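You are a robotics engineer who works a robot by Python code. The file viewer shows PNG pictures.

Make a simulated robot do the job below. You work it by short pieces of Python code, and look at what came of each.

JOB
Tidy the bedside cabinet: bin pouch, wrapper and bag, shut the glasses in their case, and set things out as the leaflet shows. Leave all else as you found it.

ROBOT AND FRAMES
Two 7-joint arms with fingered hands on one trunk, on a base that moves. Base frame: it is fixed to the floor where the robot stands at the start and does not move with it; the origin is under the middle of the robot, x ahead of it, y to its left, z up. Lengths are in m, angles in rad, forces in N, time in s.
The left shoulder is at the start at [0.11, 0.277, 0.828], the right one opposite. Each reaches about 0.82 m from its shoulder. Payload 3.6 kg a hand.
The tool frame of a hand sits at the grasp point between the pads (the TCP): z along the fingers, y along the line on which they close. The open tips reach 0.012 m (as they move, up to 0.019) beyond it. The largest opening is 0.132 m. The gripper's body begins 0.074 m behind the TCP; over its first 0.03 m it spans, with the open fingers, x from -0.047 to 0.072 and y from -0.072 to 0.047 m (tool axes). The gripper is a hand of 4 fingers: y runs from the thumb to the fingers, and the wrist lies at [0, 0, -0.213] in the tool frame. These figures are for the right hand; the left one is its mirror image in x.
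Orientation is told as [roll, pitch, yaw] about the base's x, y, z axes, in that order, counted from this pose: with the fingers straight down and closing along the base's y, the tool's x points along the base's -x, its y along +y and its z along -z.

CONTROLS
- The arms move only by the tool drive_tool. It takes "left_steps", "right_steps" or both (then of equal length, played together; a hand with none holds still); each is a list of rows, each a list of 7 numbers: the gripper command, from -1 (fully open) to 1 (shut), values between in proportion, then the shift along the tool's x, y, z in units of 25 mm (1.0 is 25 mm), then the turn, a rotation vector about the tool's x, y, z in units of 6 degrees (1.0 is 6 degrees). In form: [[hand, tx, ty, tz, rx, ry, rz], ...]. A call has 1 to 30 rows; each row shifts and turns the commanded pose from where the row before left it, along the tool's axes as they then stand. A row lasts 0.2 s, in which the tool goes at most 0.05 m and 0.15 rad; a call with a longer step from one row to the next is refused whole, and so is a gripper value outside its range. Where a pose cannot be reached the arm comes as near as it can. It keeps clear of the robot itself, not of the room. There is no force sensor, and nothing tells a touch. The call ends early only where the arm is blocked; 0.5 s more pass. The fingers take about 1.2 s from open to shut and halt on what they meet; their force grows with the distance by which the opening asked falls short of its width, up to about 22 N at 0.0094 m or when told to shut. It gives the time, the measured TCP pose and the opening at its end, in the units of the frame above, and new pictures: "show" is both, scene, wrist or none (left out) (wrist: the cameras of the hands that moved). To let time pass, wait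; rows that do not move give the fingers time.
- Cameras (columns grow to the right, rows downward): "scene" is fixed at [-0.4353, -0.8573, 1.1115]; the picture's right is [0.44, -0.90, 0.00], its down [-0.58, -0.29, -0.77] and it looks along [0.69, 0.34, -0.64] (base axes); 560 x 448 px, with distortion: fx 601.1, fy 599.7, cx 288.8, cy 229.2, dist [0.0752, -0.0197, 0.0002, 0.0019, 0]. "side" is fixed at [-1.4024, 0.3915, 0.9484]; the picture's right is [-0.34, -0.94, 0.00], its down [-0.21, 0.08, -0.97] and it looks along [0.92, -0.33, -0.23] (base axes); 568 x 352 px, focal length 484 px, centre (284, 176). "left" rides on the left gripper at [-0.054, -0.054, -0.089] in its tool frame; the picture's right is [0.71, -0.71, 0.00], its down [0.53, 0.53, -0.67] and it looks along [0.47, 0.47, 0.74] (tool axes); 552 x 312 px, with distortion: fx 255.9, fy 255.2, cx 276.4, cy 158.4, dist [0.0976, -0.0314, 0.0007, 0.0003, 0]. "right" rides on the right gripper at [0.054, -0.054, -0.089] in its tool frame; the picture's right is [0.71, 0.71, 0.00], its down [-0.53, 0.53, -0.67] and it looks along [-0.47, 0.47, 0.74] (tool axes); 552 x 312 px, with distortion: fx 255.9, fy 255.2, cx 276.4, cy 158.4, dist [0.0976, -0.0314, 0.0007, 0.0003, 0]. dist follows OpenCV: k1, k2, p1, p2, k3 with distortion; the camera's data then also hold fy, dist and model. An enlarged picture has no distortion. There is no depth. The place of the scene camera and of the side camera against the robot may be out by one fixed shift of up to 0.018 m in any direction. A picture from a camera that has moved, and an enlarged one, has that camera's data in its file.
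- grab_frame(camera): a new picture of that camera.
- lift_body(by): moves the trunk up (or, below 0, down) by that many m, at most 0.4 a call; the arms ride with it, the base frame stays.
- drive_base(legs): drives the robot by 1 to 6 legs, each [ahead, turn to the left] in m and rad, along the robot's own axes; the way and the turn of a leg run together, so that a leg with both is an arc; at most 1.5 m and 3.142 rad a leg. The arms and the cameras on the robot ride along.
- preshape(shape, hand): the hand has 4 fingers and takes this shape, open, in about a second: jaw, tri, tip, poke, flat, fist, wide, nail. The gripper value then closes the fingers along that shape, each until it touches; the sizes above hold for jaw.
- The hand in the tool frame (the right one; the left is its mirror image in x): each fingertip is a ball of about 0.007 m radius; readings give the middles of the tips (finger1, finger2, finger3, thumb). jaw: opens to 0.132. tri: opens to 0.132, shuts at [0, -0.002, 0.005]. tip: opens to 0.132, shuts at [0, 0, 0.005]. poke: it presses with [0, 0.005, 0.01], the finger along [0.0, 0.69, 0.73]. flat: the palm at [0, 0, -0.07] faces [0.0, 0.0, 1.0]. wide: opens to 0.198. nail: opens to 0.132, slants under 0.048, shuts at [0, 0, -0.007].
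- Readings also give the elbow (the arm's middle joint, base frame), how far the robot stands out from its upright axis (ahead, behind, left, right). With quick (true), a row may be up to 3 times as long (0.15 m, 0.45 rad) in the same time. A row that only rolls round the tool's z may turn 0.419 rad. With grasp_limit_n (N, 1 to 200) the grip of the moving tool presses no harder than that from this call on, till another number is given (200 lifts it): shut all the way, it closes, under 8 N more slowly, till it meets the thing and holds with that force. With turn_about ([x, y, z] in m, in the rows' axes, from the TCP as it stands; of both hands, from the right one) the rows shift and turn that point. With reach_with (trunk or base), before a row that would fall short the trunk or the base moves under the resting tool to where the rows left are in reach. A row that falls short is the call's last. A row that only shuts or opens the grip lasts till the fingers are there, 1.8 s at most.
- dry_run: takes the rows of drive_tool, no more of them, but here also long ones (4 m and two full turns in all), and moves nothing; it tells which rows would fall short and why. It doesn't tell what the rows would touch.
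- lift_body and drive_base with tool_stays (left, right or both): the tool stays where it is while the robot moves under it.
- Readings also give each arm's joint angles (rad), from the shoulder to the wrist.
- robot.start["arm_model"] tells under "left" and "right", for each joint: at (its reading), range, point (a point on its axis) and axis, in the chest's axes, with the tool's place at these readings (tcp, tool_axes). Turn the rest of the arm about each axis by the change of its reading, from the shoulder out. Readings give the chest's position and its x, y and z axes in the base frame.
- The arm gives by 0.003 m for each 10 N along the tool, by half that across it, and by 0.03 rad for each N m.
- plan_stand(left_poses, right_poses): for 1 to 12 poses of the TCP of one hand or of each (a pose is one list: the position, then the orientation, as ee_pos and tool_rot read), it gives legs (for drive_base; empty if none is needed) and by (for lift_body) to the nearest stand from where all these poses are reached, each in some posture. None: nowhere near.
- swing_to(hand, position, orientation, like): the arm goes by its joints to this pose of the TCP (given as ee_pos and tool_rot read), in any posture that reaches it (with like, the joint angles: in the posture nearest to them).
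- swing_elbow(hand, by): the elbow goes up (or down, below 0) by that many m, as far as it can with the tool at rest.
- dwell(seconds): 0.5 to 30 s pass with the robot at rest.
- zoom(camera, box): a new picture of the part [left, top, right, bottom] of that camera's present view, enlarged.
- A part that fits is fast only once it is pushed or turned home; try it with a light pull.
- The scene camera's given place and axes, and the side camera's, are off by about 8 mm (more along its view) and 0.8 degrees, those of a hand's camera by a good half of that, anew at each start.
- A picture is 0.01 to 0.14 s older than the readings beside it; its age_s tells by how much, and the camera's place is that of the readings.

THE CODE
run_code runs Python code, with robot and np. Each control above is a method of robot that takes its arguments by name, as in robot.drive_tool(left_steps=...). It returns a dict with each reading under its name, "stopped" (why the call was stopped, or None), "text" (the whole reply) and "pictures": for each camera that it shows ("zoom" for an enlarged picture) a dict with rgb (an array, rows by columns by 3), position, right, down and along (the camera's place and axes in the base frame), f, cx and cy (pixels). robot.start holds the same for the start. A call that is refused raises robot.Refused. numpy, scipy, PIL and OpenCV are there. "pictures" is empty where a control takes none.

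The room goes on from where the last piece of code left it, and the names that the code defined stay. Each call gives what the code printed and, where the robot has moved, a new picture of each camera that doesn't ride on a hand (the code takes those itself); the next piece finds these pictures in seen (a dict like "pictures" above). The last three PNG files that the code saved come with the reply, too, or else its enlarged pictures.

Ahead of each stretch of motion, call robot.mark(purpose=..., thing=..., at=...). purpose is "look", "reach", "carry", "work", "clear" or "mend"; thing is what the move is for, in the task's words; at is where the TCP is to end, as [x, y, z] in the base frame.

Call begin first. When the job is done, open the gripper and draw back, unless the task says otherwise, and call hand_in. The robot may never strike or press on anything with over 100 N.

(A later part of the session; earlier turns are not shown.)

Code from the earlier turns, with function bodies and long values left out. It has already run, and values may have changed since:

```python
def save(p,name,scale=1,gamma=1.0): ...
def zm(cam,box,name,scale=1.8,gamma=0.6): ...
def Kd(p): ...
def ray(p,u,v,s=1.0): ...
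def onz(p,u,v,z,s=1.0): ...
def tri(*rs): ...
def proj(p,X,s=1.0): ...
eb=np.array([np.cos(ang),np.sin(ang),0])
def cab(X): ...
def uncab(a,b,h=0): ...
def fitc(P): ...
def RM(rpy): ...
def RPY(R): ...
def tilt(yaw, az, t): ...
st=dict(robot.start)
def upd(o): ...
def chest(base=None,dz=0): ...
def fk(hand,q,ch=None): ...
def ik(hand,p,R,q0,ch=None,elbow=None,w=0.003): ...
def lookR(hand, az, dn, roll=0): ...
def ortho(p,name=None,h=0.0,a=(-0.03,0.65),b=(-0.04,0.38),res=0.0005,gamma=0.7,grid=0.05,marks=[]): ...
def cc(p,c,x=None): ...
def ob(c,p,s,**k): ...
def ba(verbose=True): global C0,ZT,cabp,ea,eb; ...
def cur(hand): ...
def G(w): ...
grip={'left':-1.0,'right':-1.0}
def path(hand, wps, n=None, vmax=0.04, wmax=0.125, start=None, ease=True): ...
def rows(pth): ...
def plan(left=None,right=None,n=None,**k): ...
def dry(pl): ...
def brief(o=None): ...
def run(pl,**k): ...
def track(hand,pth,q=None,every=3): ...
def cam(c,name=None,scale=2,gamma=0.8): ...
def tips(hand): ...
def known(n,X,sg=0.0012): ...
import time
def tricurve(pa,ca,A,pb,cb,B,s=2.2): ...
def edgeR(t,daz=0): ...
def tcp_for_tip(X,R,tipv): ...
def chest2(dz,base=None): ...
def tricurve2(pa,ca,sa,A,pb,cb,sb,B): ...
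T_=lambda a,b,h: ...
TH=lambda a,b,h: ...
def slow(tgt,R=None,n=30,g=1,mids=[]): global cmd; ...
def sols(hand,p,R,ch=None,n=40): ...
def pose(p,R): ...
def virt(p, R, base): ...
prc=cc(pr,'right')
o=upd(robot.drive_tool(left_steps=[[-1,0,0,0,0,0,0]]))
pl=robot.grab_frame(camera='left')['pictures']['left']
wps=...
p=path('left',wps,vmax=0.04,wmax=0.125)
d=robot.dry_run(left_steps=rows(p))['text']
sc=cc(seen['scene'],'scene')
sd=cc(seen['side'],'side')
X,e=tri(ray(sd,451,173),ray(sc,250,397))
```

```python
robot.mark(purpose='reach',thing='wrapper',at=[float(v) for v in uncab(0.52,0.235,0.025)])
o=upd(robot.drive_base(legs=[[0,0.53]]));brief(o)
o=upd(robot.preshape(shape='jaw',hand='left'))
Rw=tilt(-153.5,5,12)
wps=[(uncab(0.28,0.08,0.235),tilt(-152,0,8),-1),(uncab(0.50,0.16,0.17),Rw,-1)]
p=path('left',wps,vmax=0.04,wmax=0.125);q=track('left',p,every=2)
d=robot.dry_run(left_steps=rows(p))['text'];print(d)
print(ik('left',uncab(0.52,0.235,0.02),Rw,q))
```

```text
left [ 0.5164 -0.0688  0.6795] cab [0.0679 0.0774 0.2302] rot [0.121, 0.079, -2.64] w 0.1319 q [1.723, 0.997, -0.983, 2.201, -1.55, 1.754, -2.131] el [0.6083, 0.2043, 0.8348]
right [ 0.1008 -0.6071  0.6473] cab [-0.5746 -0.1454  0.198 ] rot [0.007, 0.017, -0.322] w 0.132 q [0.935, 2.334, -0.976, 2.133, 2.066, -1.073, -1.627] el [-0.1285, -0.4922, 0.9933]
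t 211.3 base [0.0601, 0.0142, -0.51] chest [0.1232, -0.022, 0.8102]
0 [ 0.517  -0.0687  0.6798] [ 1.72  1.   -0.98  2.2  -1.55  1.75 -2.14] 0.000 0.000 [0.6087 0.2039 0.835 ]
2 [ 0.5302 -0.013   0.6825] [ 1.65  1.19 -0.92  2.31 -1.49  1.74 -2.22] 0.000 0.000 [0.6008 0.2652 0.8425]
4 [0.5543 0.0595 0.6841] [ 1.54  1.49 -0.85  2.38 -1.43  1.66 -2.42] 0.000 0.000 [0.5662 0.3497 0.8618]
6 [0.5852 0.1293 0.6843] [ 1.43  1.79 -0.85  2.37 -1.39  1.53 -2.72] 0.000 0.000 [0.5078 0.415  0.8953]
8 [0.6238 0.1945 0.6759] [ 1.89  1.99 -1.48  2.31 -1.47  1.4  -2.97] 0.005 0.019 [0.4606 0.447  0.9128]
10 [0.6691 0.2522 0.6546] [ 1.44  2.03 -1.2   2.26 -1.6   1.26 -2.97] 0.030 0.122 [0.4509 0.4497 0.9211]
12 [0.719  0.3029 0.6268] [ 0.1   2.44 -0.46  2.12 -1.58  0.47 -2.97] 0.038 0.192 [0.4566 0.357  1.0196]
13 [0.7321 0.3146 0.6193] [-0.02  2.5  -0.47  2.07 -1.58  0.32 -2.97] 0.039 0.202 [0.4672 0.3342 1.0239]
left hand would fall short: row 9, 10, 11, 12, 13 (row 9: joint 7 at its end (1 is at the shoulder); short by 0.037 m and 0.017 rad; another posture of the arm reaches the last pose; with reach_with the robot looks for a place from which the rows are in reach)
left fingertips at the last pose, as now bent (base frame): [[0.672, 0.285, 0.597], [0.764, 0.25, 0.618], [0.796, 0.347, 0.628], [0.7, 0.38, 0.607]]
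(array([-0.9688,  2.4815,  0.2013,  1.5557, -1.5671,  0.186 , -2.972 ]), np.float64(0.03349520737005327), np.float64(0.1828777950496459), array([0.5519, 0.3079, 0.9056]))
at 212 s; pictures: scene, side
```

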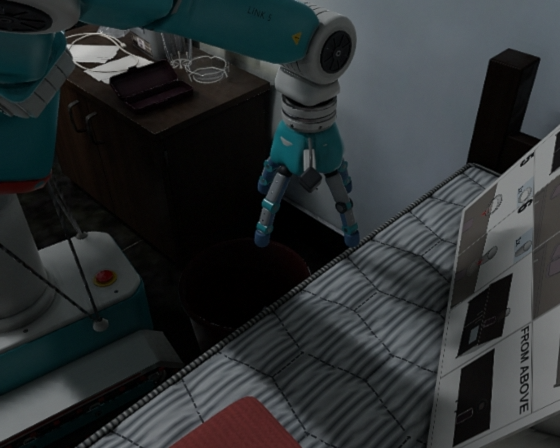

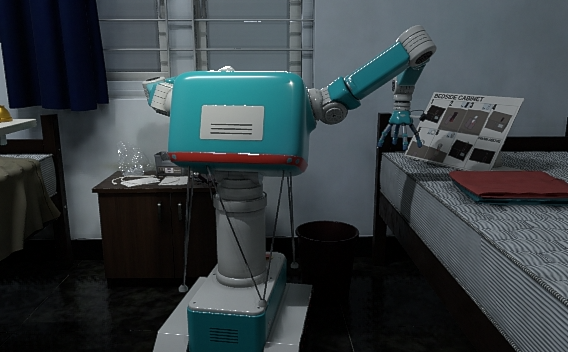

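```python
Rw=tilt(-108.5,0,10)
wps=[(uncab(0.28,0.09,0.235),tilt(-130,0,8),-1),(uncab(0.49,0.17,0.17),Rw,-1)]
p=path('left',wps,vmax=0.04,wmax=0.125);q=track('left',p,every=3)
d=robot.dry_run(left_steps=rows(p))['text'];print(d)
print(ik('left',uncab(0.52,0.235,0.02),Rw,q))
if 'fall short' not in d:
    run({'left':p})
    pl=robot.grab_frame(camera='left')['pictures']['left'];save(pl,'l.png',2,0.7)
    z2=zm('side',[100,125,190,195],'z2.png')
```

```text
0 [ 0.517  -0.0687  0.6798] [ 1.72  1.   -0.98  2.2  -1.55  1.75 -2.14] 0.000 0.000 [0.6087 0.2039 0.835 ]
3 [0.5453 0.0204 0.6835] [ 1.6   1.33 -0.89  2.34 -1.47  1.71 -2.15] 0.000 0.000 [0.5881 0.3059 0.8503]
6 [0.5925 0.1223 0.6843] [ 1.45  1.75 -0.86  2.34 -1.41  1.55 -2.34] 0.000 0.000 [0.516  0.4085 0.8904]
9 [0.6539 0.2141 0.6671] [ 1.32  2.02 -1.    2.17 -1.4   1.3  -2.59] 0.000 0.000 [0.4538 0.4461 0.9246]
12 [0.7257 0.2905 0.6269] [ 1.23  2.01 -1.15  1.86 -1.39  1.13 -2.75] 0.000 0.000 [0.4587 0.446  0.9175]
13 [0.7384 0.3019 0.6193] [ 1.22  1.99 -1.16  1.79 -1.38  1.11 -2.78] 0.000 0.000 [0.4638 0.4444 0.9128]
every row is in reach
left fingertips at the last pose, as now bent (base frame): [[0.717, 0.237, 0.607], [0.806, 0.279, 0.625], [0.761, 0.371, 0.618], [0.67, 0.325, 0.601]]
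(array([ 1.0899,  1.586 , -1.2535,  1.3289, -1.4531,  0.905 , -2.9237]), np.float64(3.900506178706208e-05), np.float64(6.337819295414912e-05), array([0.5344, 0.4025, 0.8149]))
left err mm [ 1.4859 -2.2352  0.9673] deg 0.14
left [0.7399 0.2997 0.6203] cab [0.4884 0.1721 0.171 ] rot [0.167, 0.056, -1.891] w 0.1319 q [1.073, 1.991, -1.016, 1.794, -1.368, 1.103, -2.775] el [0.4669, 0.4467, 0.9159]
right [ 0.1006 -0.6073  0.6455] cab [-0.5749 -0.1455  0.1962] rot [0.007, 0.017, -0.32] w 0.132 q [0.934, 2.332, -0.976, 2.133, 2.065, -1.072, -1.627] el [-0.1288, -0.4915, 0.99]
t 215.3 base [0.0599, 0.0141, -0.51] chest [0.1227, -0.022, 0.8103]
at 215 s; pictures: scene, side, l.png, z2.png
```

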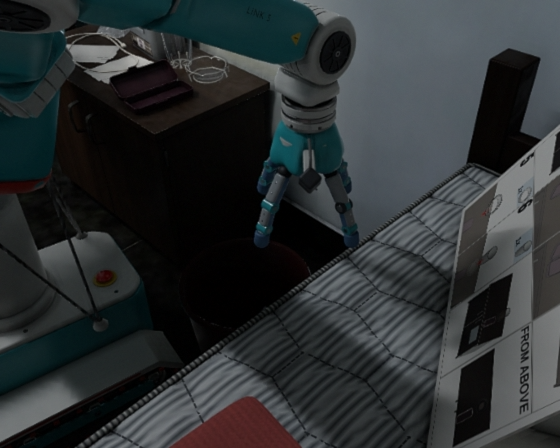

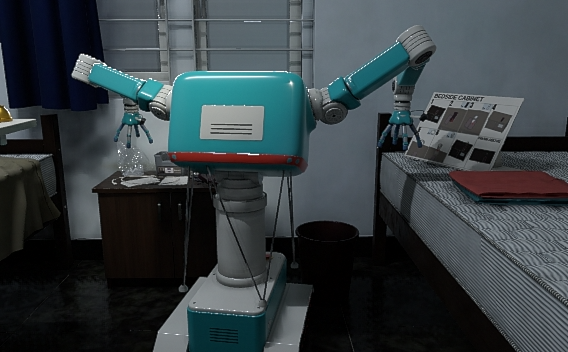

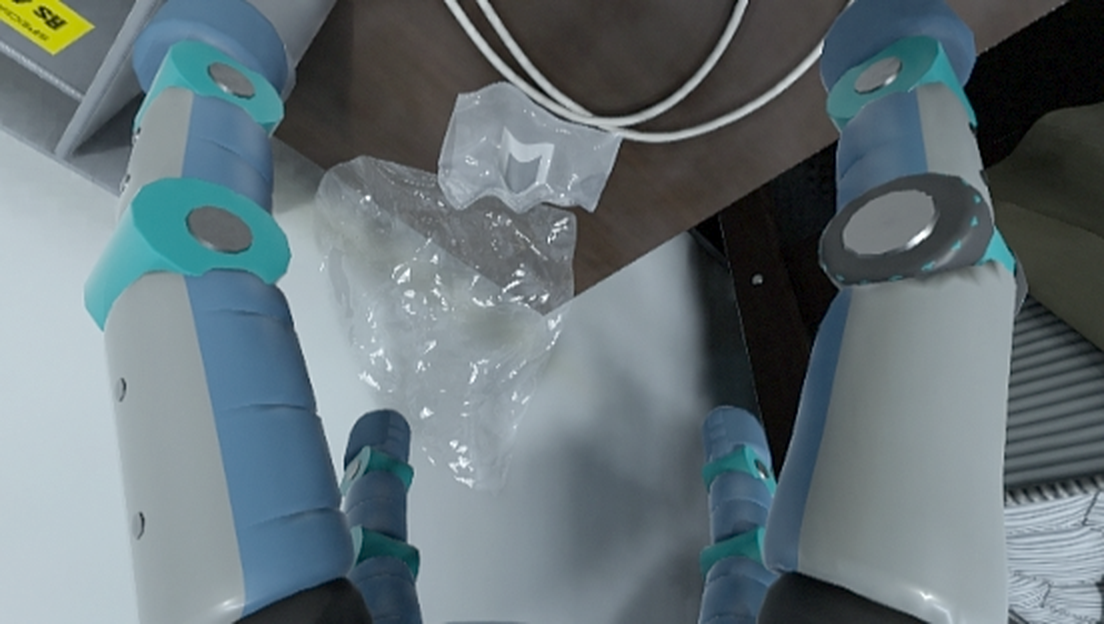

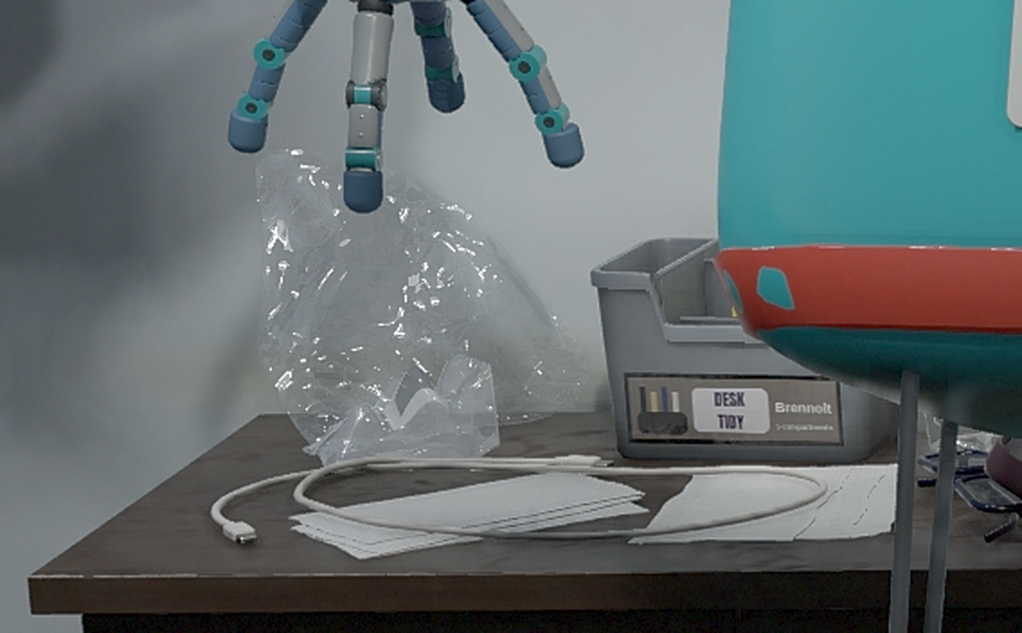

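```python
zw=zm('left',[140,20,340,255],'zw.png',scale=3,gamma=0.8)
PLw1=cc(pl,'left')
ortho(PLw1,'o.png',h=0.0,a=(0.38,0.66),b=(0.12,0.38),res=0.0003,grid=0.02)
zs=zm('side',[112,135,160,185],'z2.png',scale=2.2,gamma=0.8)
```

```text
at 215 s; pictures: zw.png, o.png, z2.png
```

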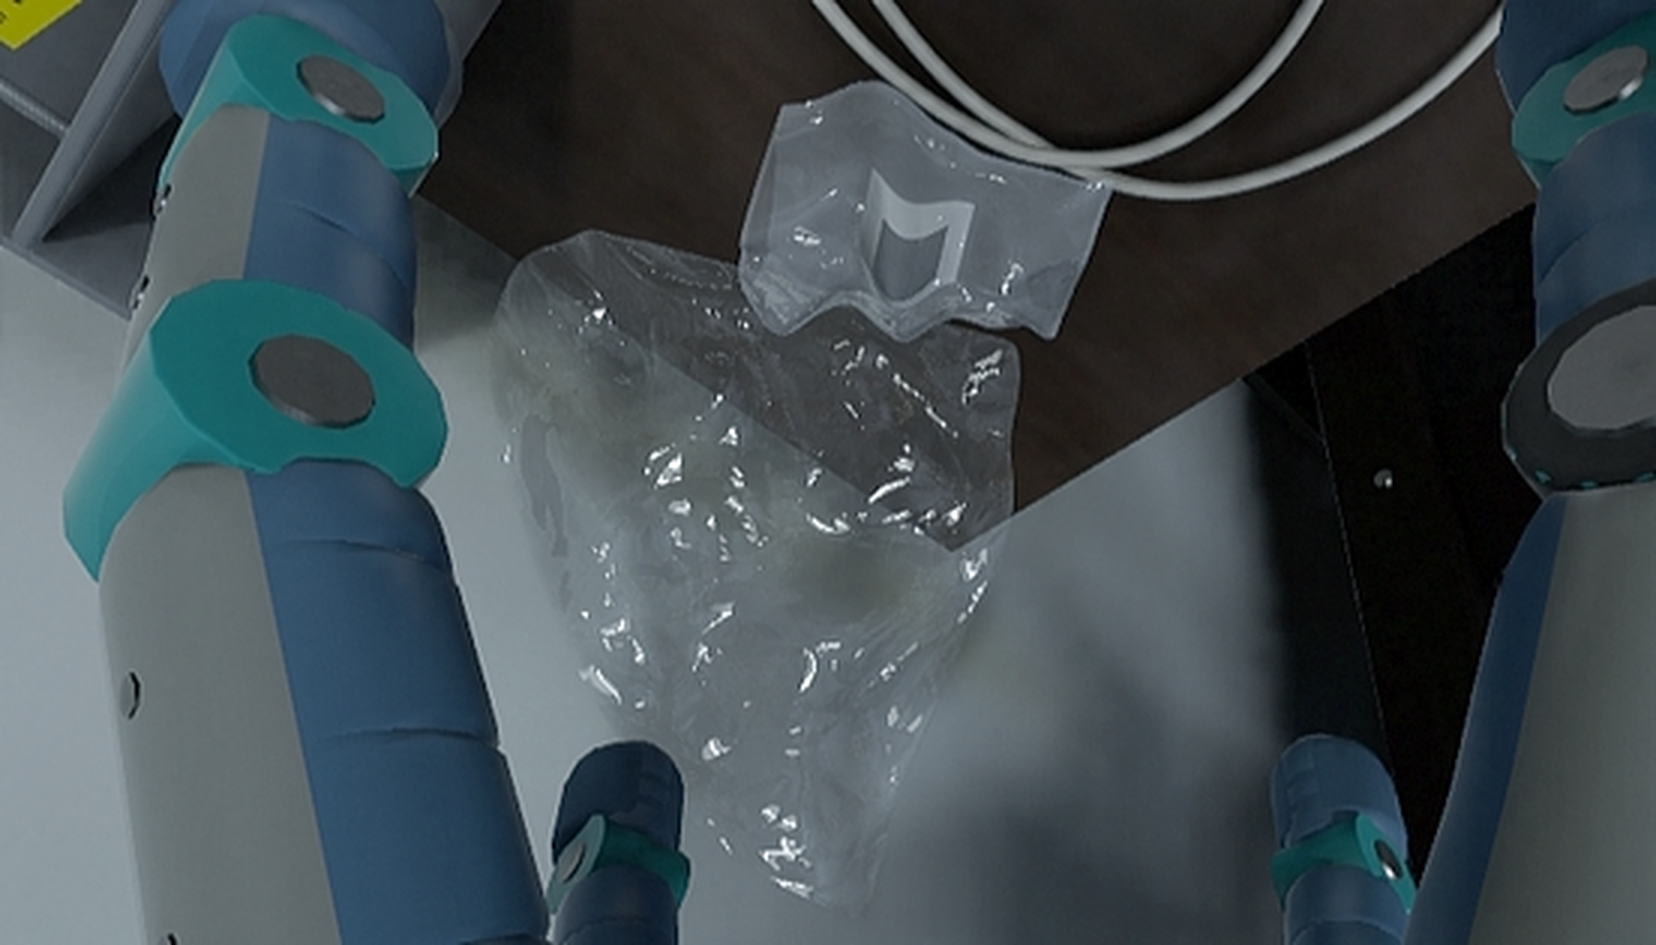

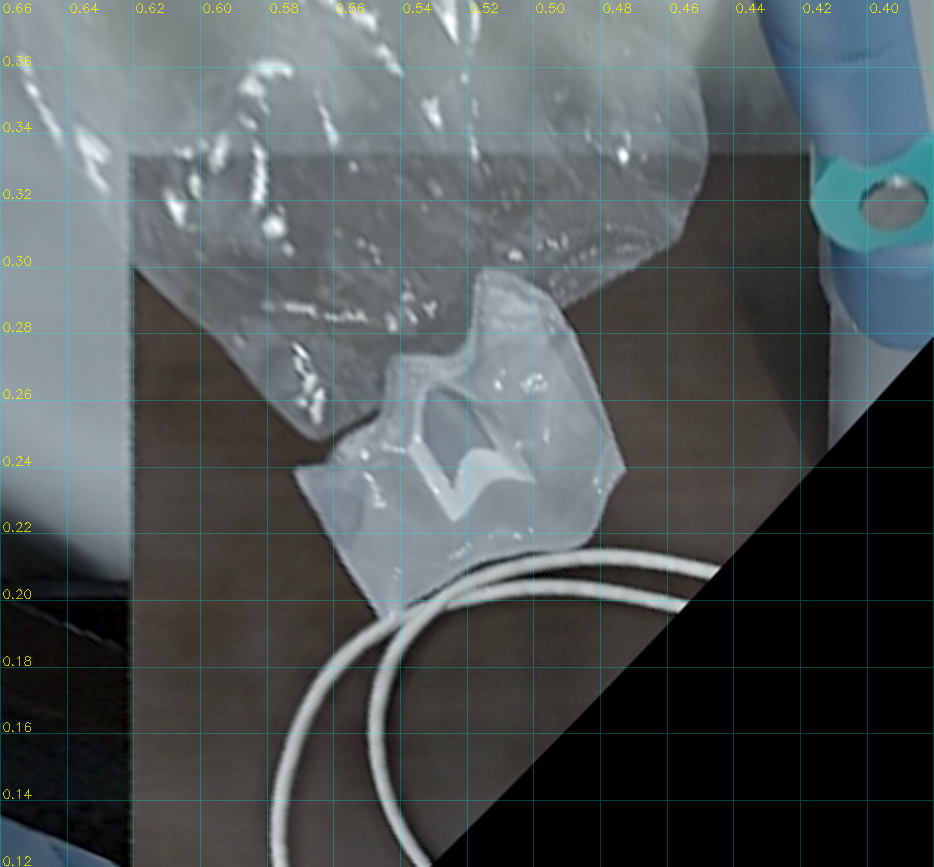

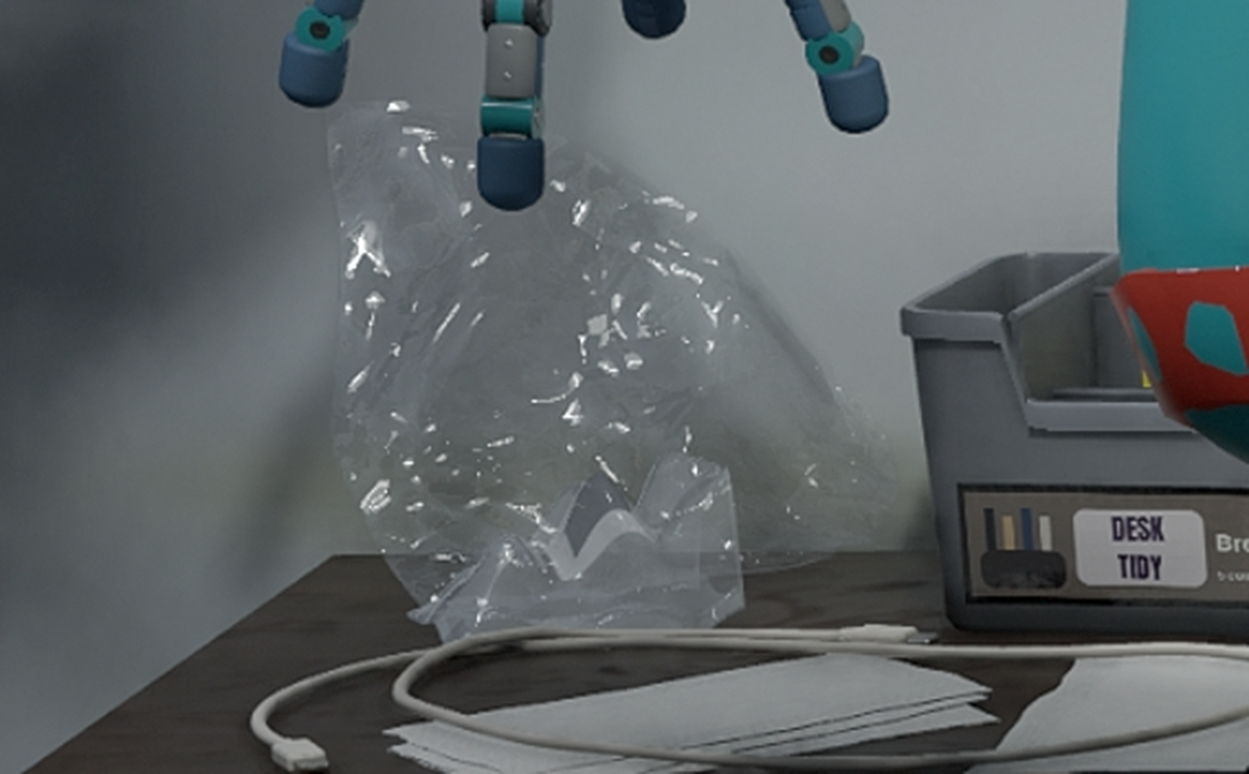

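```python
Rw=tilt(-85,0,9);g=G(0.088);print(g)
robot.mark(purpose='reach',thing='wrapper',at=[float(v) for v in uncab(0.512,0.228,0.027)])
pl_=plan(left=[(uncab(0.506,0.208,0.115),tilt(-90,0,9),g),(uncab(0.511,0.222,0.072),Rw,g)],vmax=0.025,wmax=0.1)
run(pl_);cmd=(pl_['left'][0][-1],pl_['left'][1][-1])
print([cab(t) for t in tips('left')])
pl=robot.grab_frame(camera='left')['pictures']['left'];save(pl,'l.png',2,0.7);PLw2=cc(pl,'left')
zs=zm('side',[112,135,160,185],'z2.png',scale=2.2,gamma=0.8)
```

```text
-0.33333333333333326
left err mm [-4.493   1.6941 -2.8327] deg 0.42
left [0.7899 0.307  0.5185] cab [0.5112 0.2172 0.0692] rot [0.153, -0.009, -1.489] w 0.087 q [1.096, 1.707, -1.18, 1.48, -1.447, 1.007, -2.463] el [0.5178, 0.4206, 0.8484]
right [ 0.1006 -0.6073  0.6454] cab [-0.5749 -0.1455  0.1961] rot [0.007, 0.017, -0.322] w 0.132 q [0.93, 2.328, -0.976, 2.133, 2.061, -1.07, -1.623] el [-0.1296, -0.4928, 0.9932]
t 217.2 base [0.0599, 0.0141, -0.51] chest [0.121, -0.0213, 0.8118]
[array([0.4653, 0.2381, 0.0653]), array([0.5308, 0.2632, 0.0718]), array([0.5578, 0.1981, 0.0634]), array([0.4915, 0.1717, 0.0561])]
at 217 s; pictures: scene, side, l.png, z2.png
```

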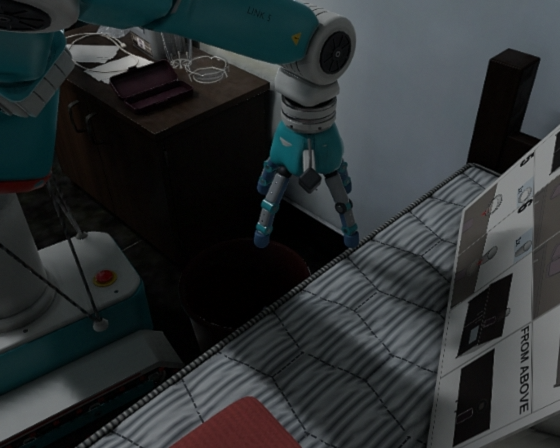

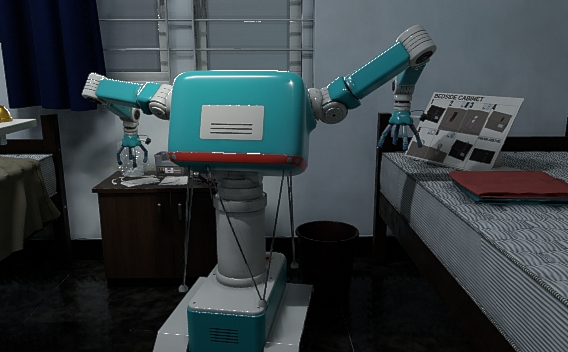

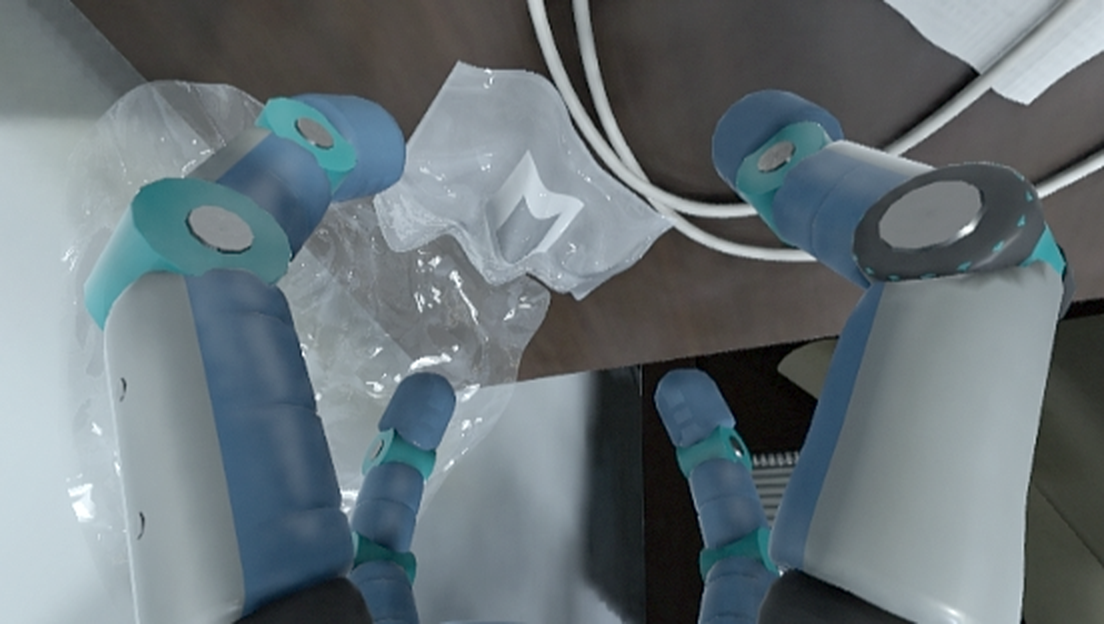

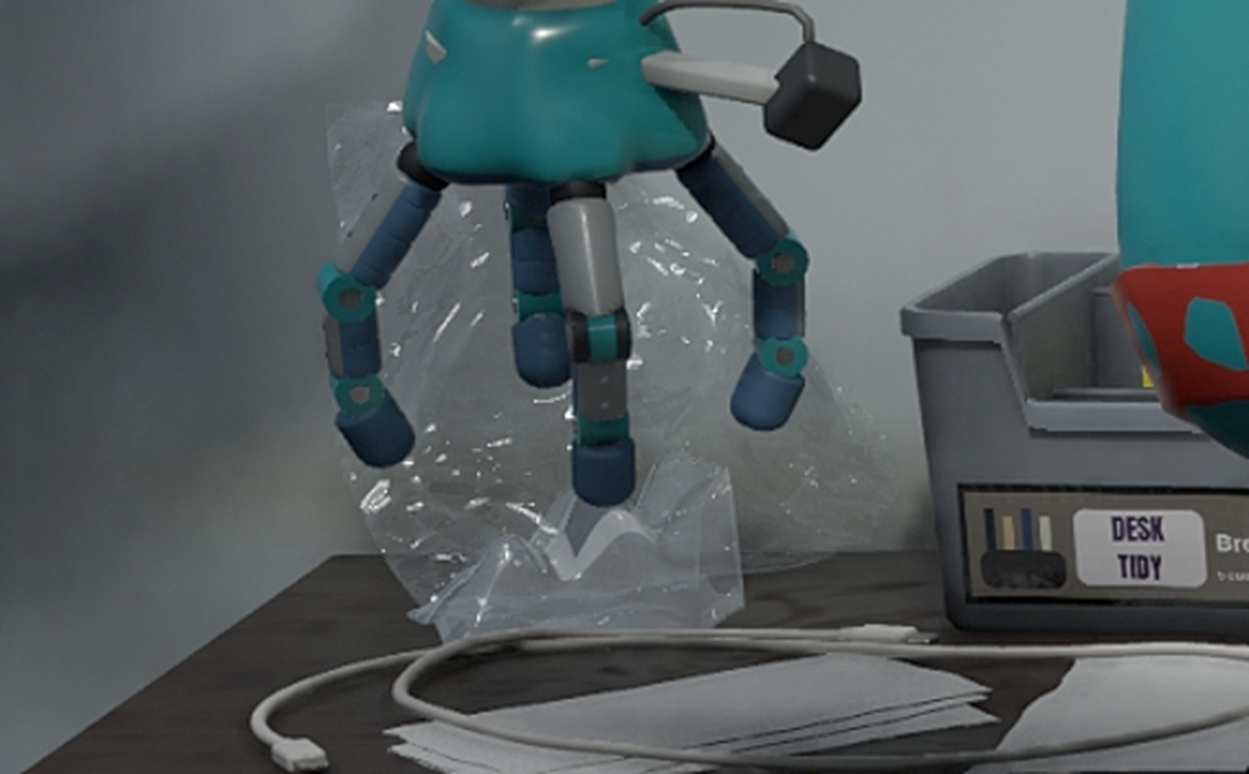

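```python
for n_,a_,b_ in [('A',(523,213),(497,285)),('B',(458,208),(393,250)),('FR',(460,93),(460,62)),('BL',(592,212),(578,298)),('lab',(506,128),(530,152)),('bagc',(574,215),(550,290))]:
    X,e=tri(ray(PLw1,*a_,2),ray(PLw2,*b_,2));print(n_,cab(X),np.round(e,4))
cmd=cur('left')
o=slow(uncab(0.511,0.225,0.028),n=8,g=g)
print([cab(t) for t in tips('left')])
pl=robot.grab_frame(camera='left')['pictures']['left'];save(pl,'l.png',2,0.7)
zs=zm('side',[112,135,160,185],'z2.png',scale=2.2,gamma=0.8)
```

```text
A [0.5279 0.2468 0.0343] [0.0002 0.0002]
B [0.4995 0.2634 0.0437] [0.0003 0.0003]
FR [0.4724 0.2369 0.0023] [0. 0.]
BL [0.5701 0.2369 0.0028] [0.0005 0.0005]
lab [0.4925 0.2206 0.0263] [0.0004 0.0004]
bagc [ 0.567  0.249 -0.002] [0.0008 0.0008]
None cab [0.5124 0.2265 0.0296] lag mm [-1.9 -0.8 -1.6] deg 0.0 v mm/s 20.3 w 0.0878 [-0.0001, 0.0498, 0.005] [0.0, -0.051, 0.0054] wall 4 t 219.2
[array([0.4665, 0.2474, 0.0257]), array([0.532 , 0.2725, 0.0322]), array([0.5597, 0.2068, 0.0237]), array([0.4927, 0.181 , 0.0165])]
at 219 s; pictures: scene, side, l.png, z2.png
```

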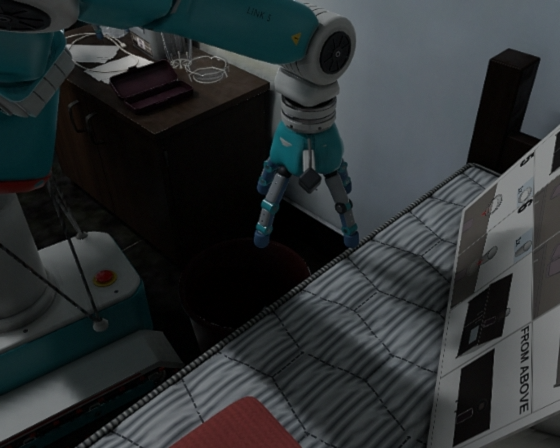

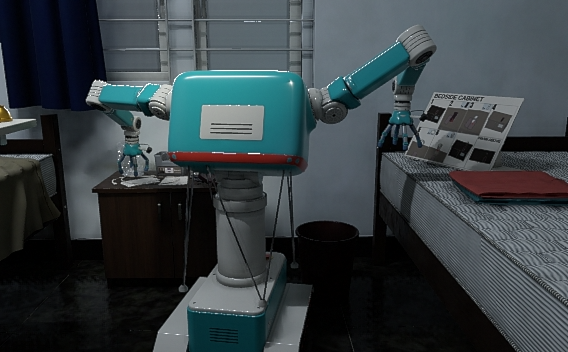

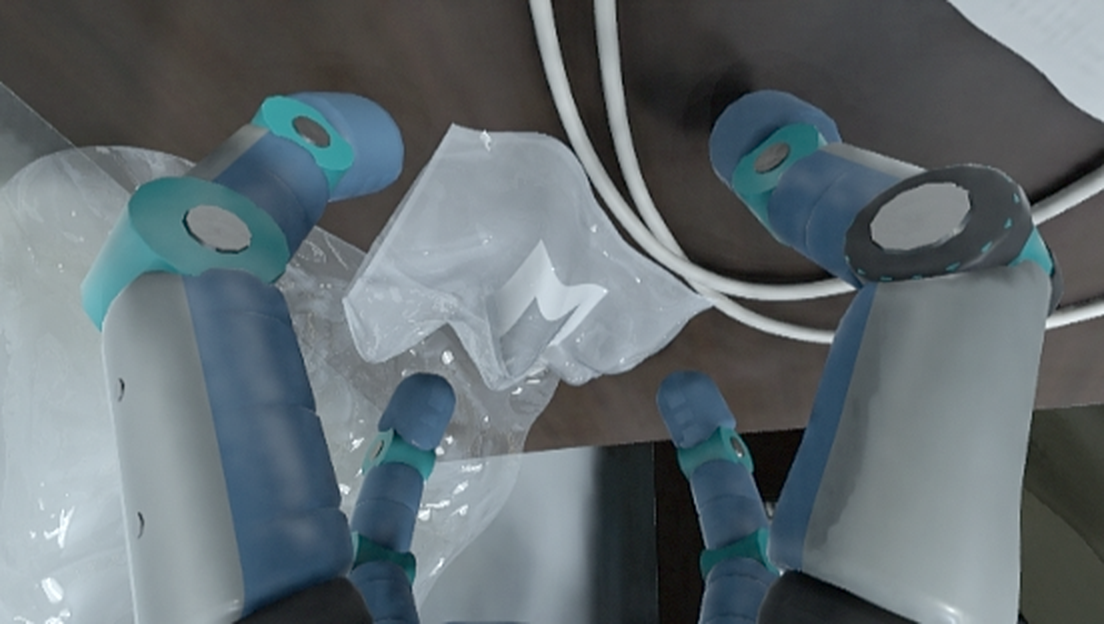

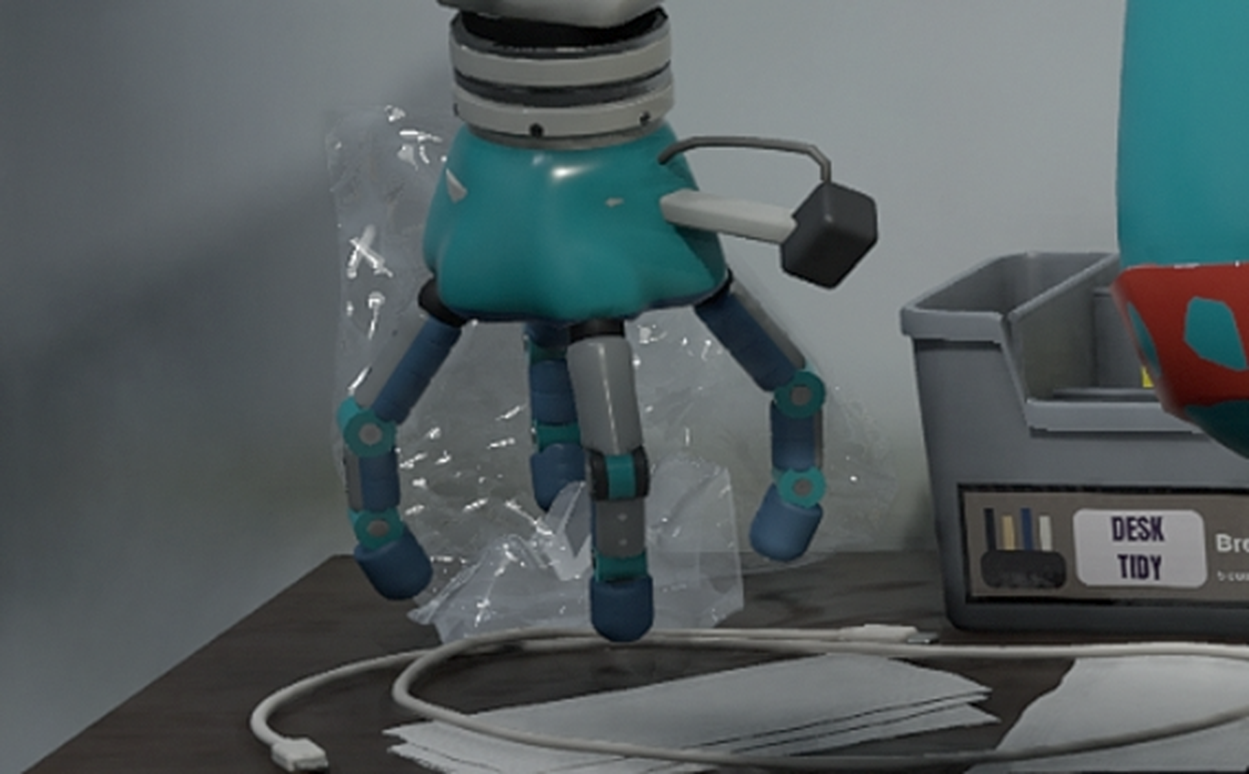

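```python
grip['left']=g
p=path('left',[(cmd[0]+0.004*eb+[0,0,-0.0035],None,0.1),(cmd[0]+0.008*eb+[0,0,-0.006],None,0.7),(cmd[0]+0.008*eb+[0,0,-0.006],None,0.7)],n=6,start=cmd,ease=False)
r=rows(p)+[[1,0,0,0,0,0,0]];print(np.round(r,2))
t0=time.time();o=upd(robot.drive_tool(left_steps=r,grasp_limit_n=12));grip['left']=1;cmd=(p[0][-1],p[1][-1]);brief(o);print(time.time()-t0,st['left_fingertips'])
pl=robot.grab_frame(camera='left')['pictures']['left'];save(pl,'l.png',2,0.7)
zs=zm('side',[112,135,160,185],'z2.png',scale=2.2,gamma=0.8)
```

```text
[[-0.2  -0.02  0.04  0.05  0.    0.    0.  ]
 [-0.06 -0.02  0.04  0.05  0.    0.    0.  ]
 [ 0.08 -0.02  0.04  0.05  0.    0.    0.  ]
 [ 0.25 -0.02  0.04  0.05  0.    0.    0.  ]
 [ 0.41 -0.02  0.05  0.04  0.    0.    0.  ]
 [ 0.7  -0.02  0.05  0.04  0.    0.    0.  ]
 [ 1.    0.    0.    0.    0.    0.    0.  ]]
left [0.8074 0.3008 0.4732] cab [0.5109 0.2358 0.0239] rot [0.152, -0.01, -1.488] w 0.0108 q [1.07, 1.574, -1.192, 1.335, -1.477, 0.962, -2.499] el [0.5358, 0.4035, 0.8136]
right [ 0.101  -0.6074  0.6473] cab [-0.5748 -0.1451  0.198 ] rot [0.007, 0.017, -0.322] w 0.132 q [0.93, 2.328, -0.976, 2.133, 2.061, -1.07, -1.623] el [-0.1296, -0.4928, 0.9932]
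t 221.4 base [0.06, 0.0141, -0.51] chest [0.1211, -0.0213, 0.8118]
8.999820709228516 [[-0.0131, 0.0005, 0.0045], [0.0004, 0.0135, 0.0061], [0.0128, -0.0002, 0.0059], [0.0003, -0.0119, 0.0051]]
at 222 s; pictures: scene, side, l.png, z2.png
```

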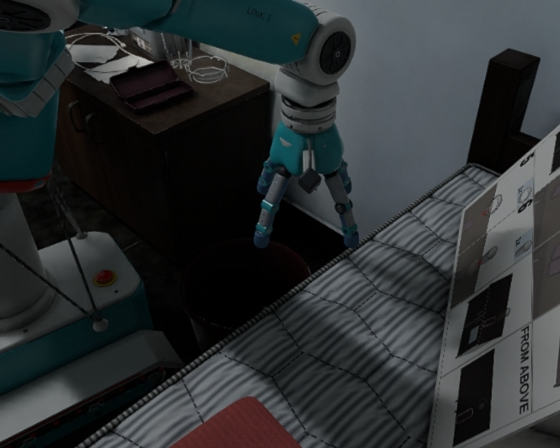

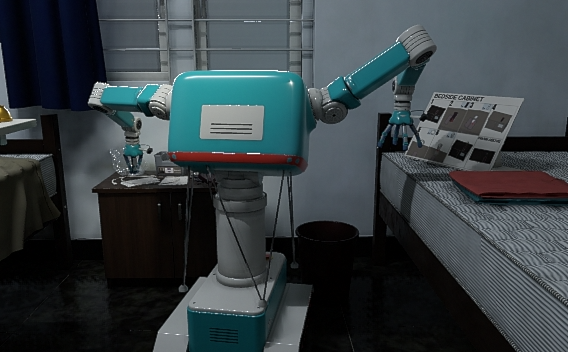

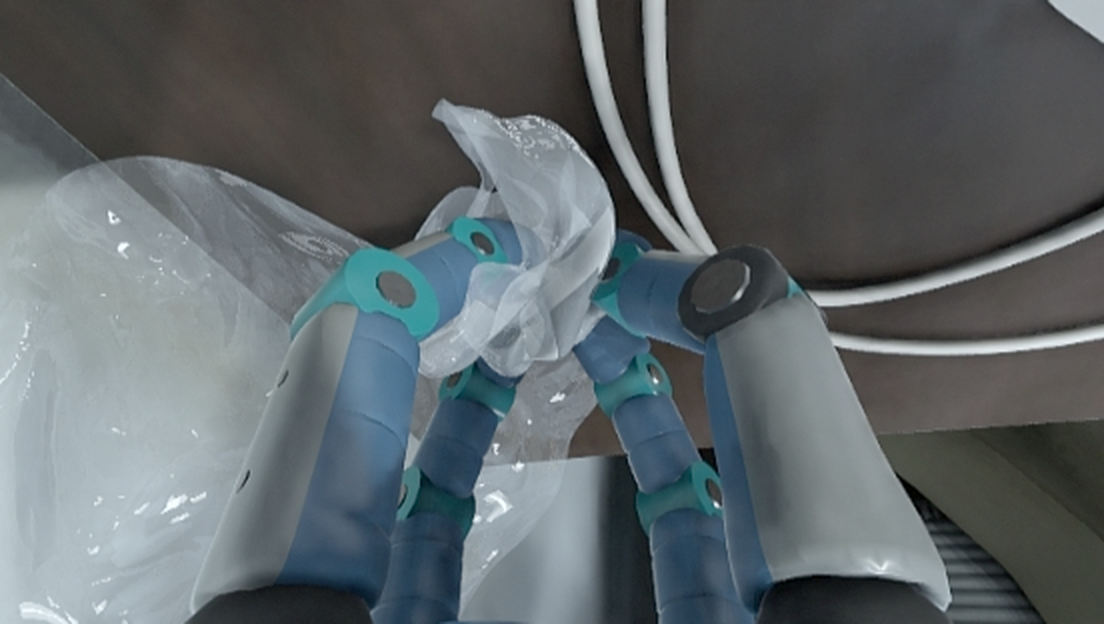

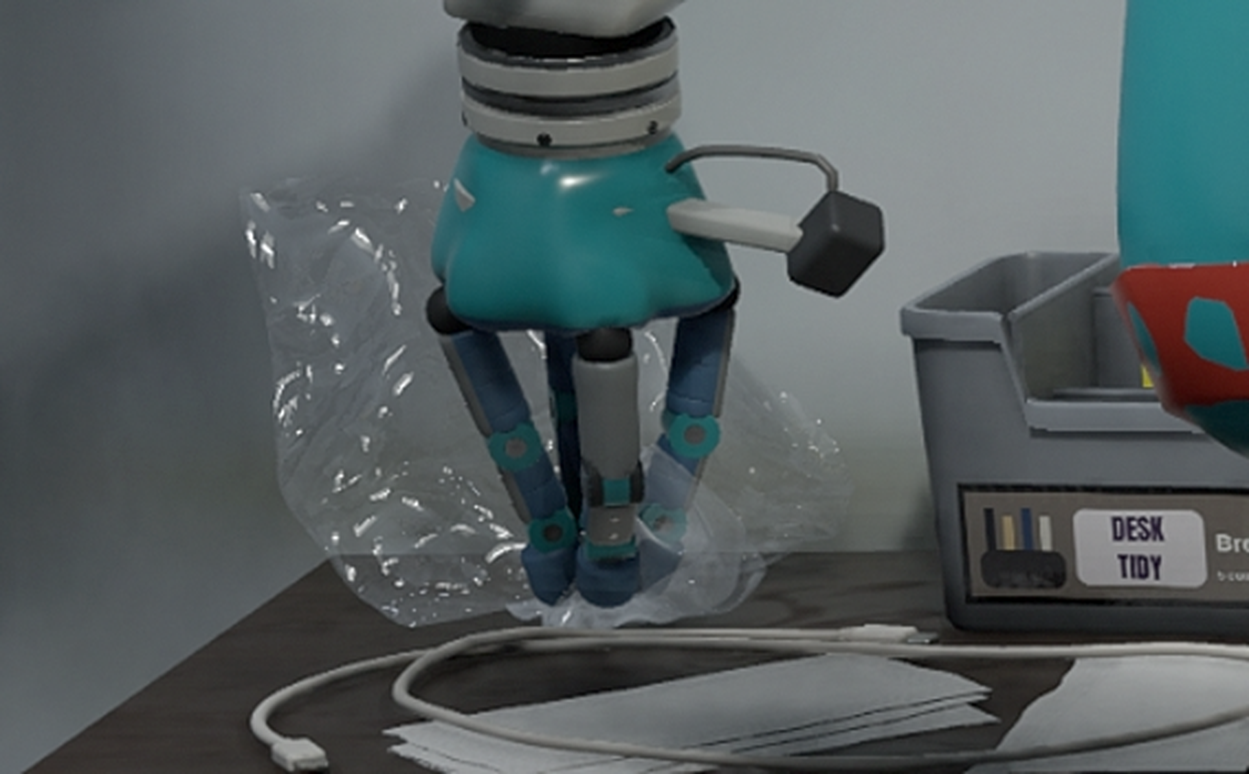

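```python
robot.mark(purpose='carry',thing='wrapper',at=[0.262,-0.403,0.37])
o=slow(uncab(0.49,0.195,0.13),tilt(-92,0,9),n=14,mids=[(uncab(0.508,0.226,0.06),cmd[1],1)])
pl=robot.grab_frame(camera='left')['pictures']['left'];save(pl,'l.png',2,0.7);PLw3=cc(pl,'left')
zs=zm('side',[105,130,165,185],'z2.png',scale=2.2,gamma=0.8)
```

```text
None cab [0.4926 0.196  0.1324] lag mm [-1.8 -2.1 -2.4] deg 0.4 v mm/s 28.5 w 0.0 [-0.0005, 0.0079, 0.0081] [0.0002, -0.0078, 0.0061] wall 28 t 225.5
at 226 s; pictures: scene, side, l.png, z2.png
```

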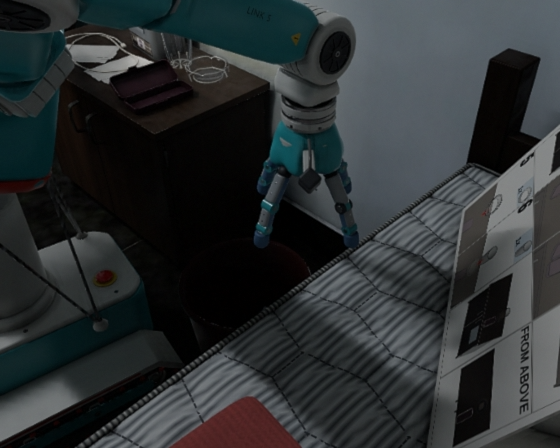

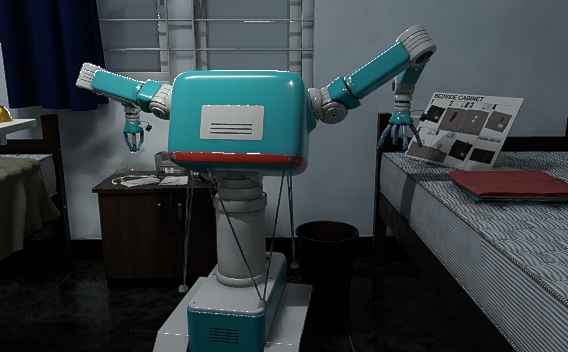

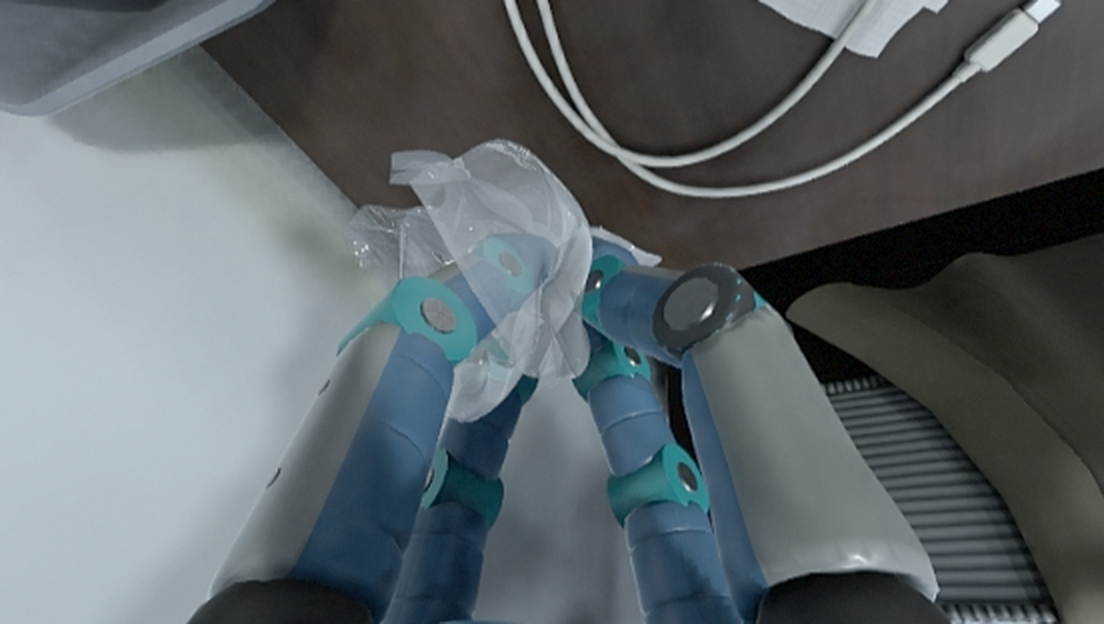

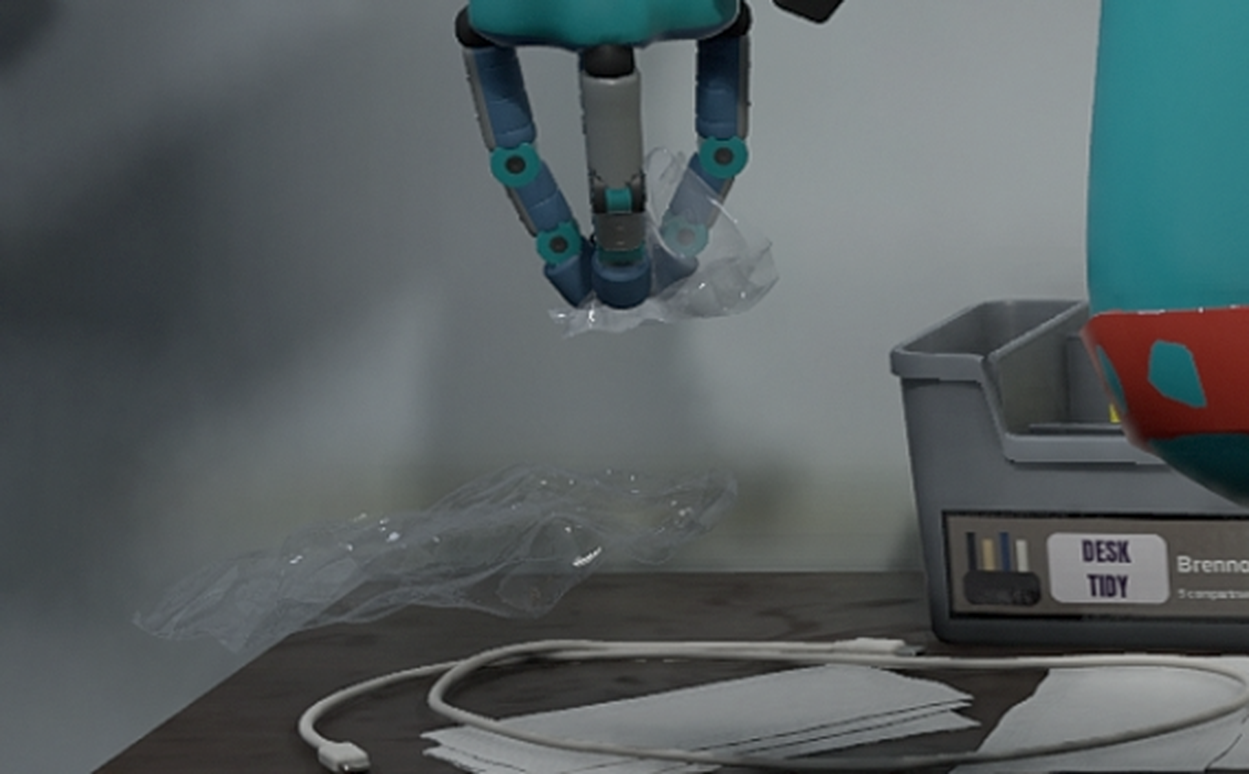

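```python
zsA=zs
zs=zm('side',[105,130,165,185],'z2.png',scale=2.2,gamma=0.8)
time.sleep(1.0)
zs2=zm('side',[105,150,165,185],'z3.png',scale=2.2,gamma=0.8)
pl=robot.grab_frame(camera='left')['pictures']['left'];save(pl,'l.png',2,0.7)
```

```text
at 226 s; pictures: z2.png, z3.png, l.png
```

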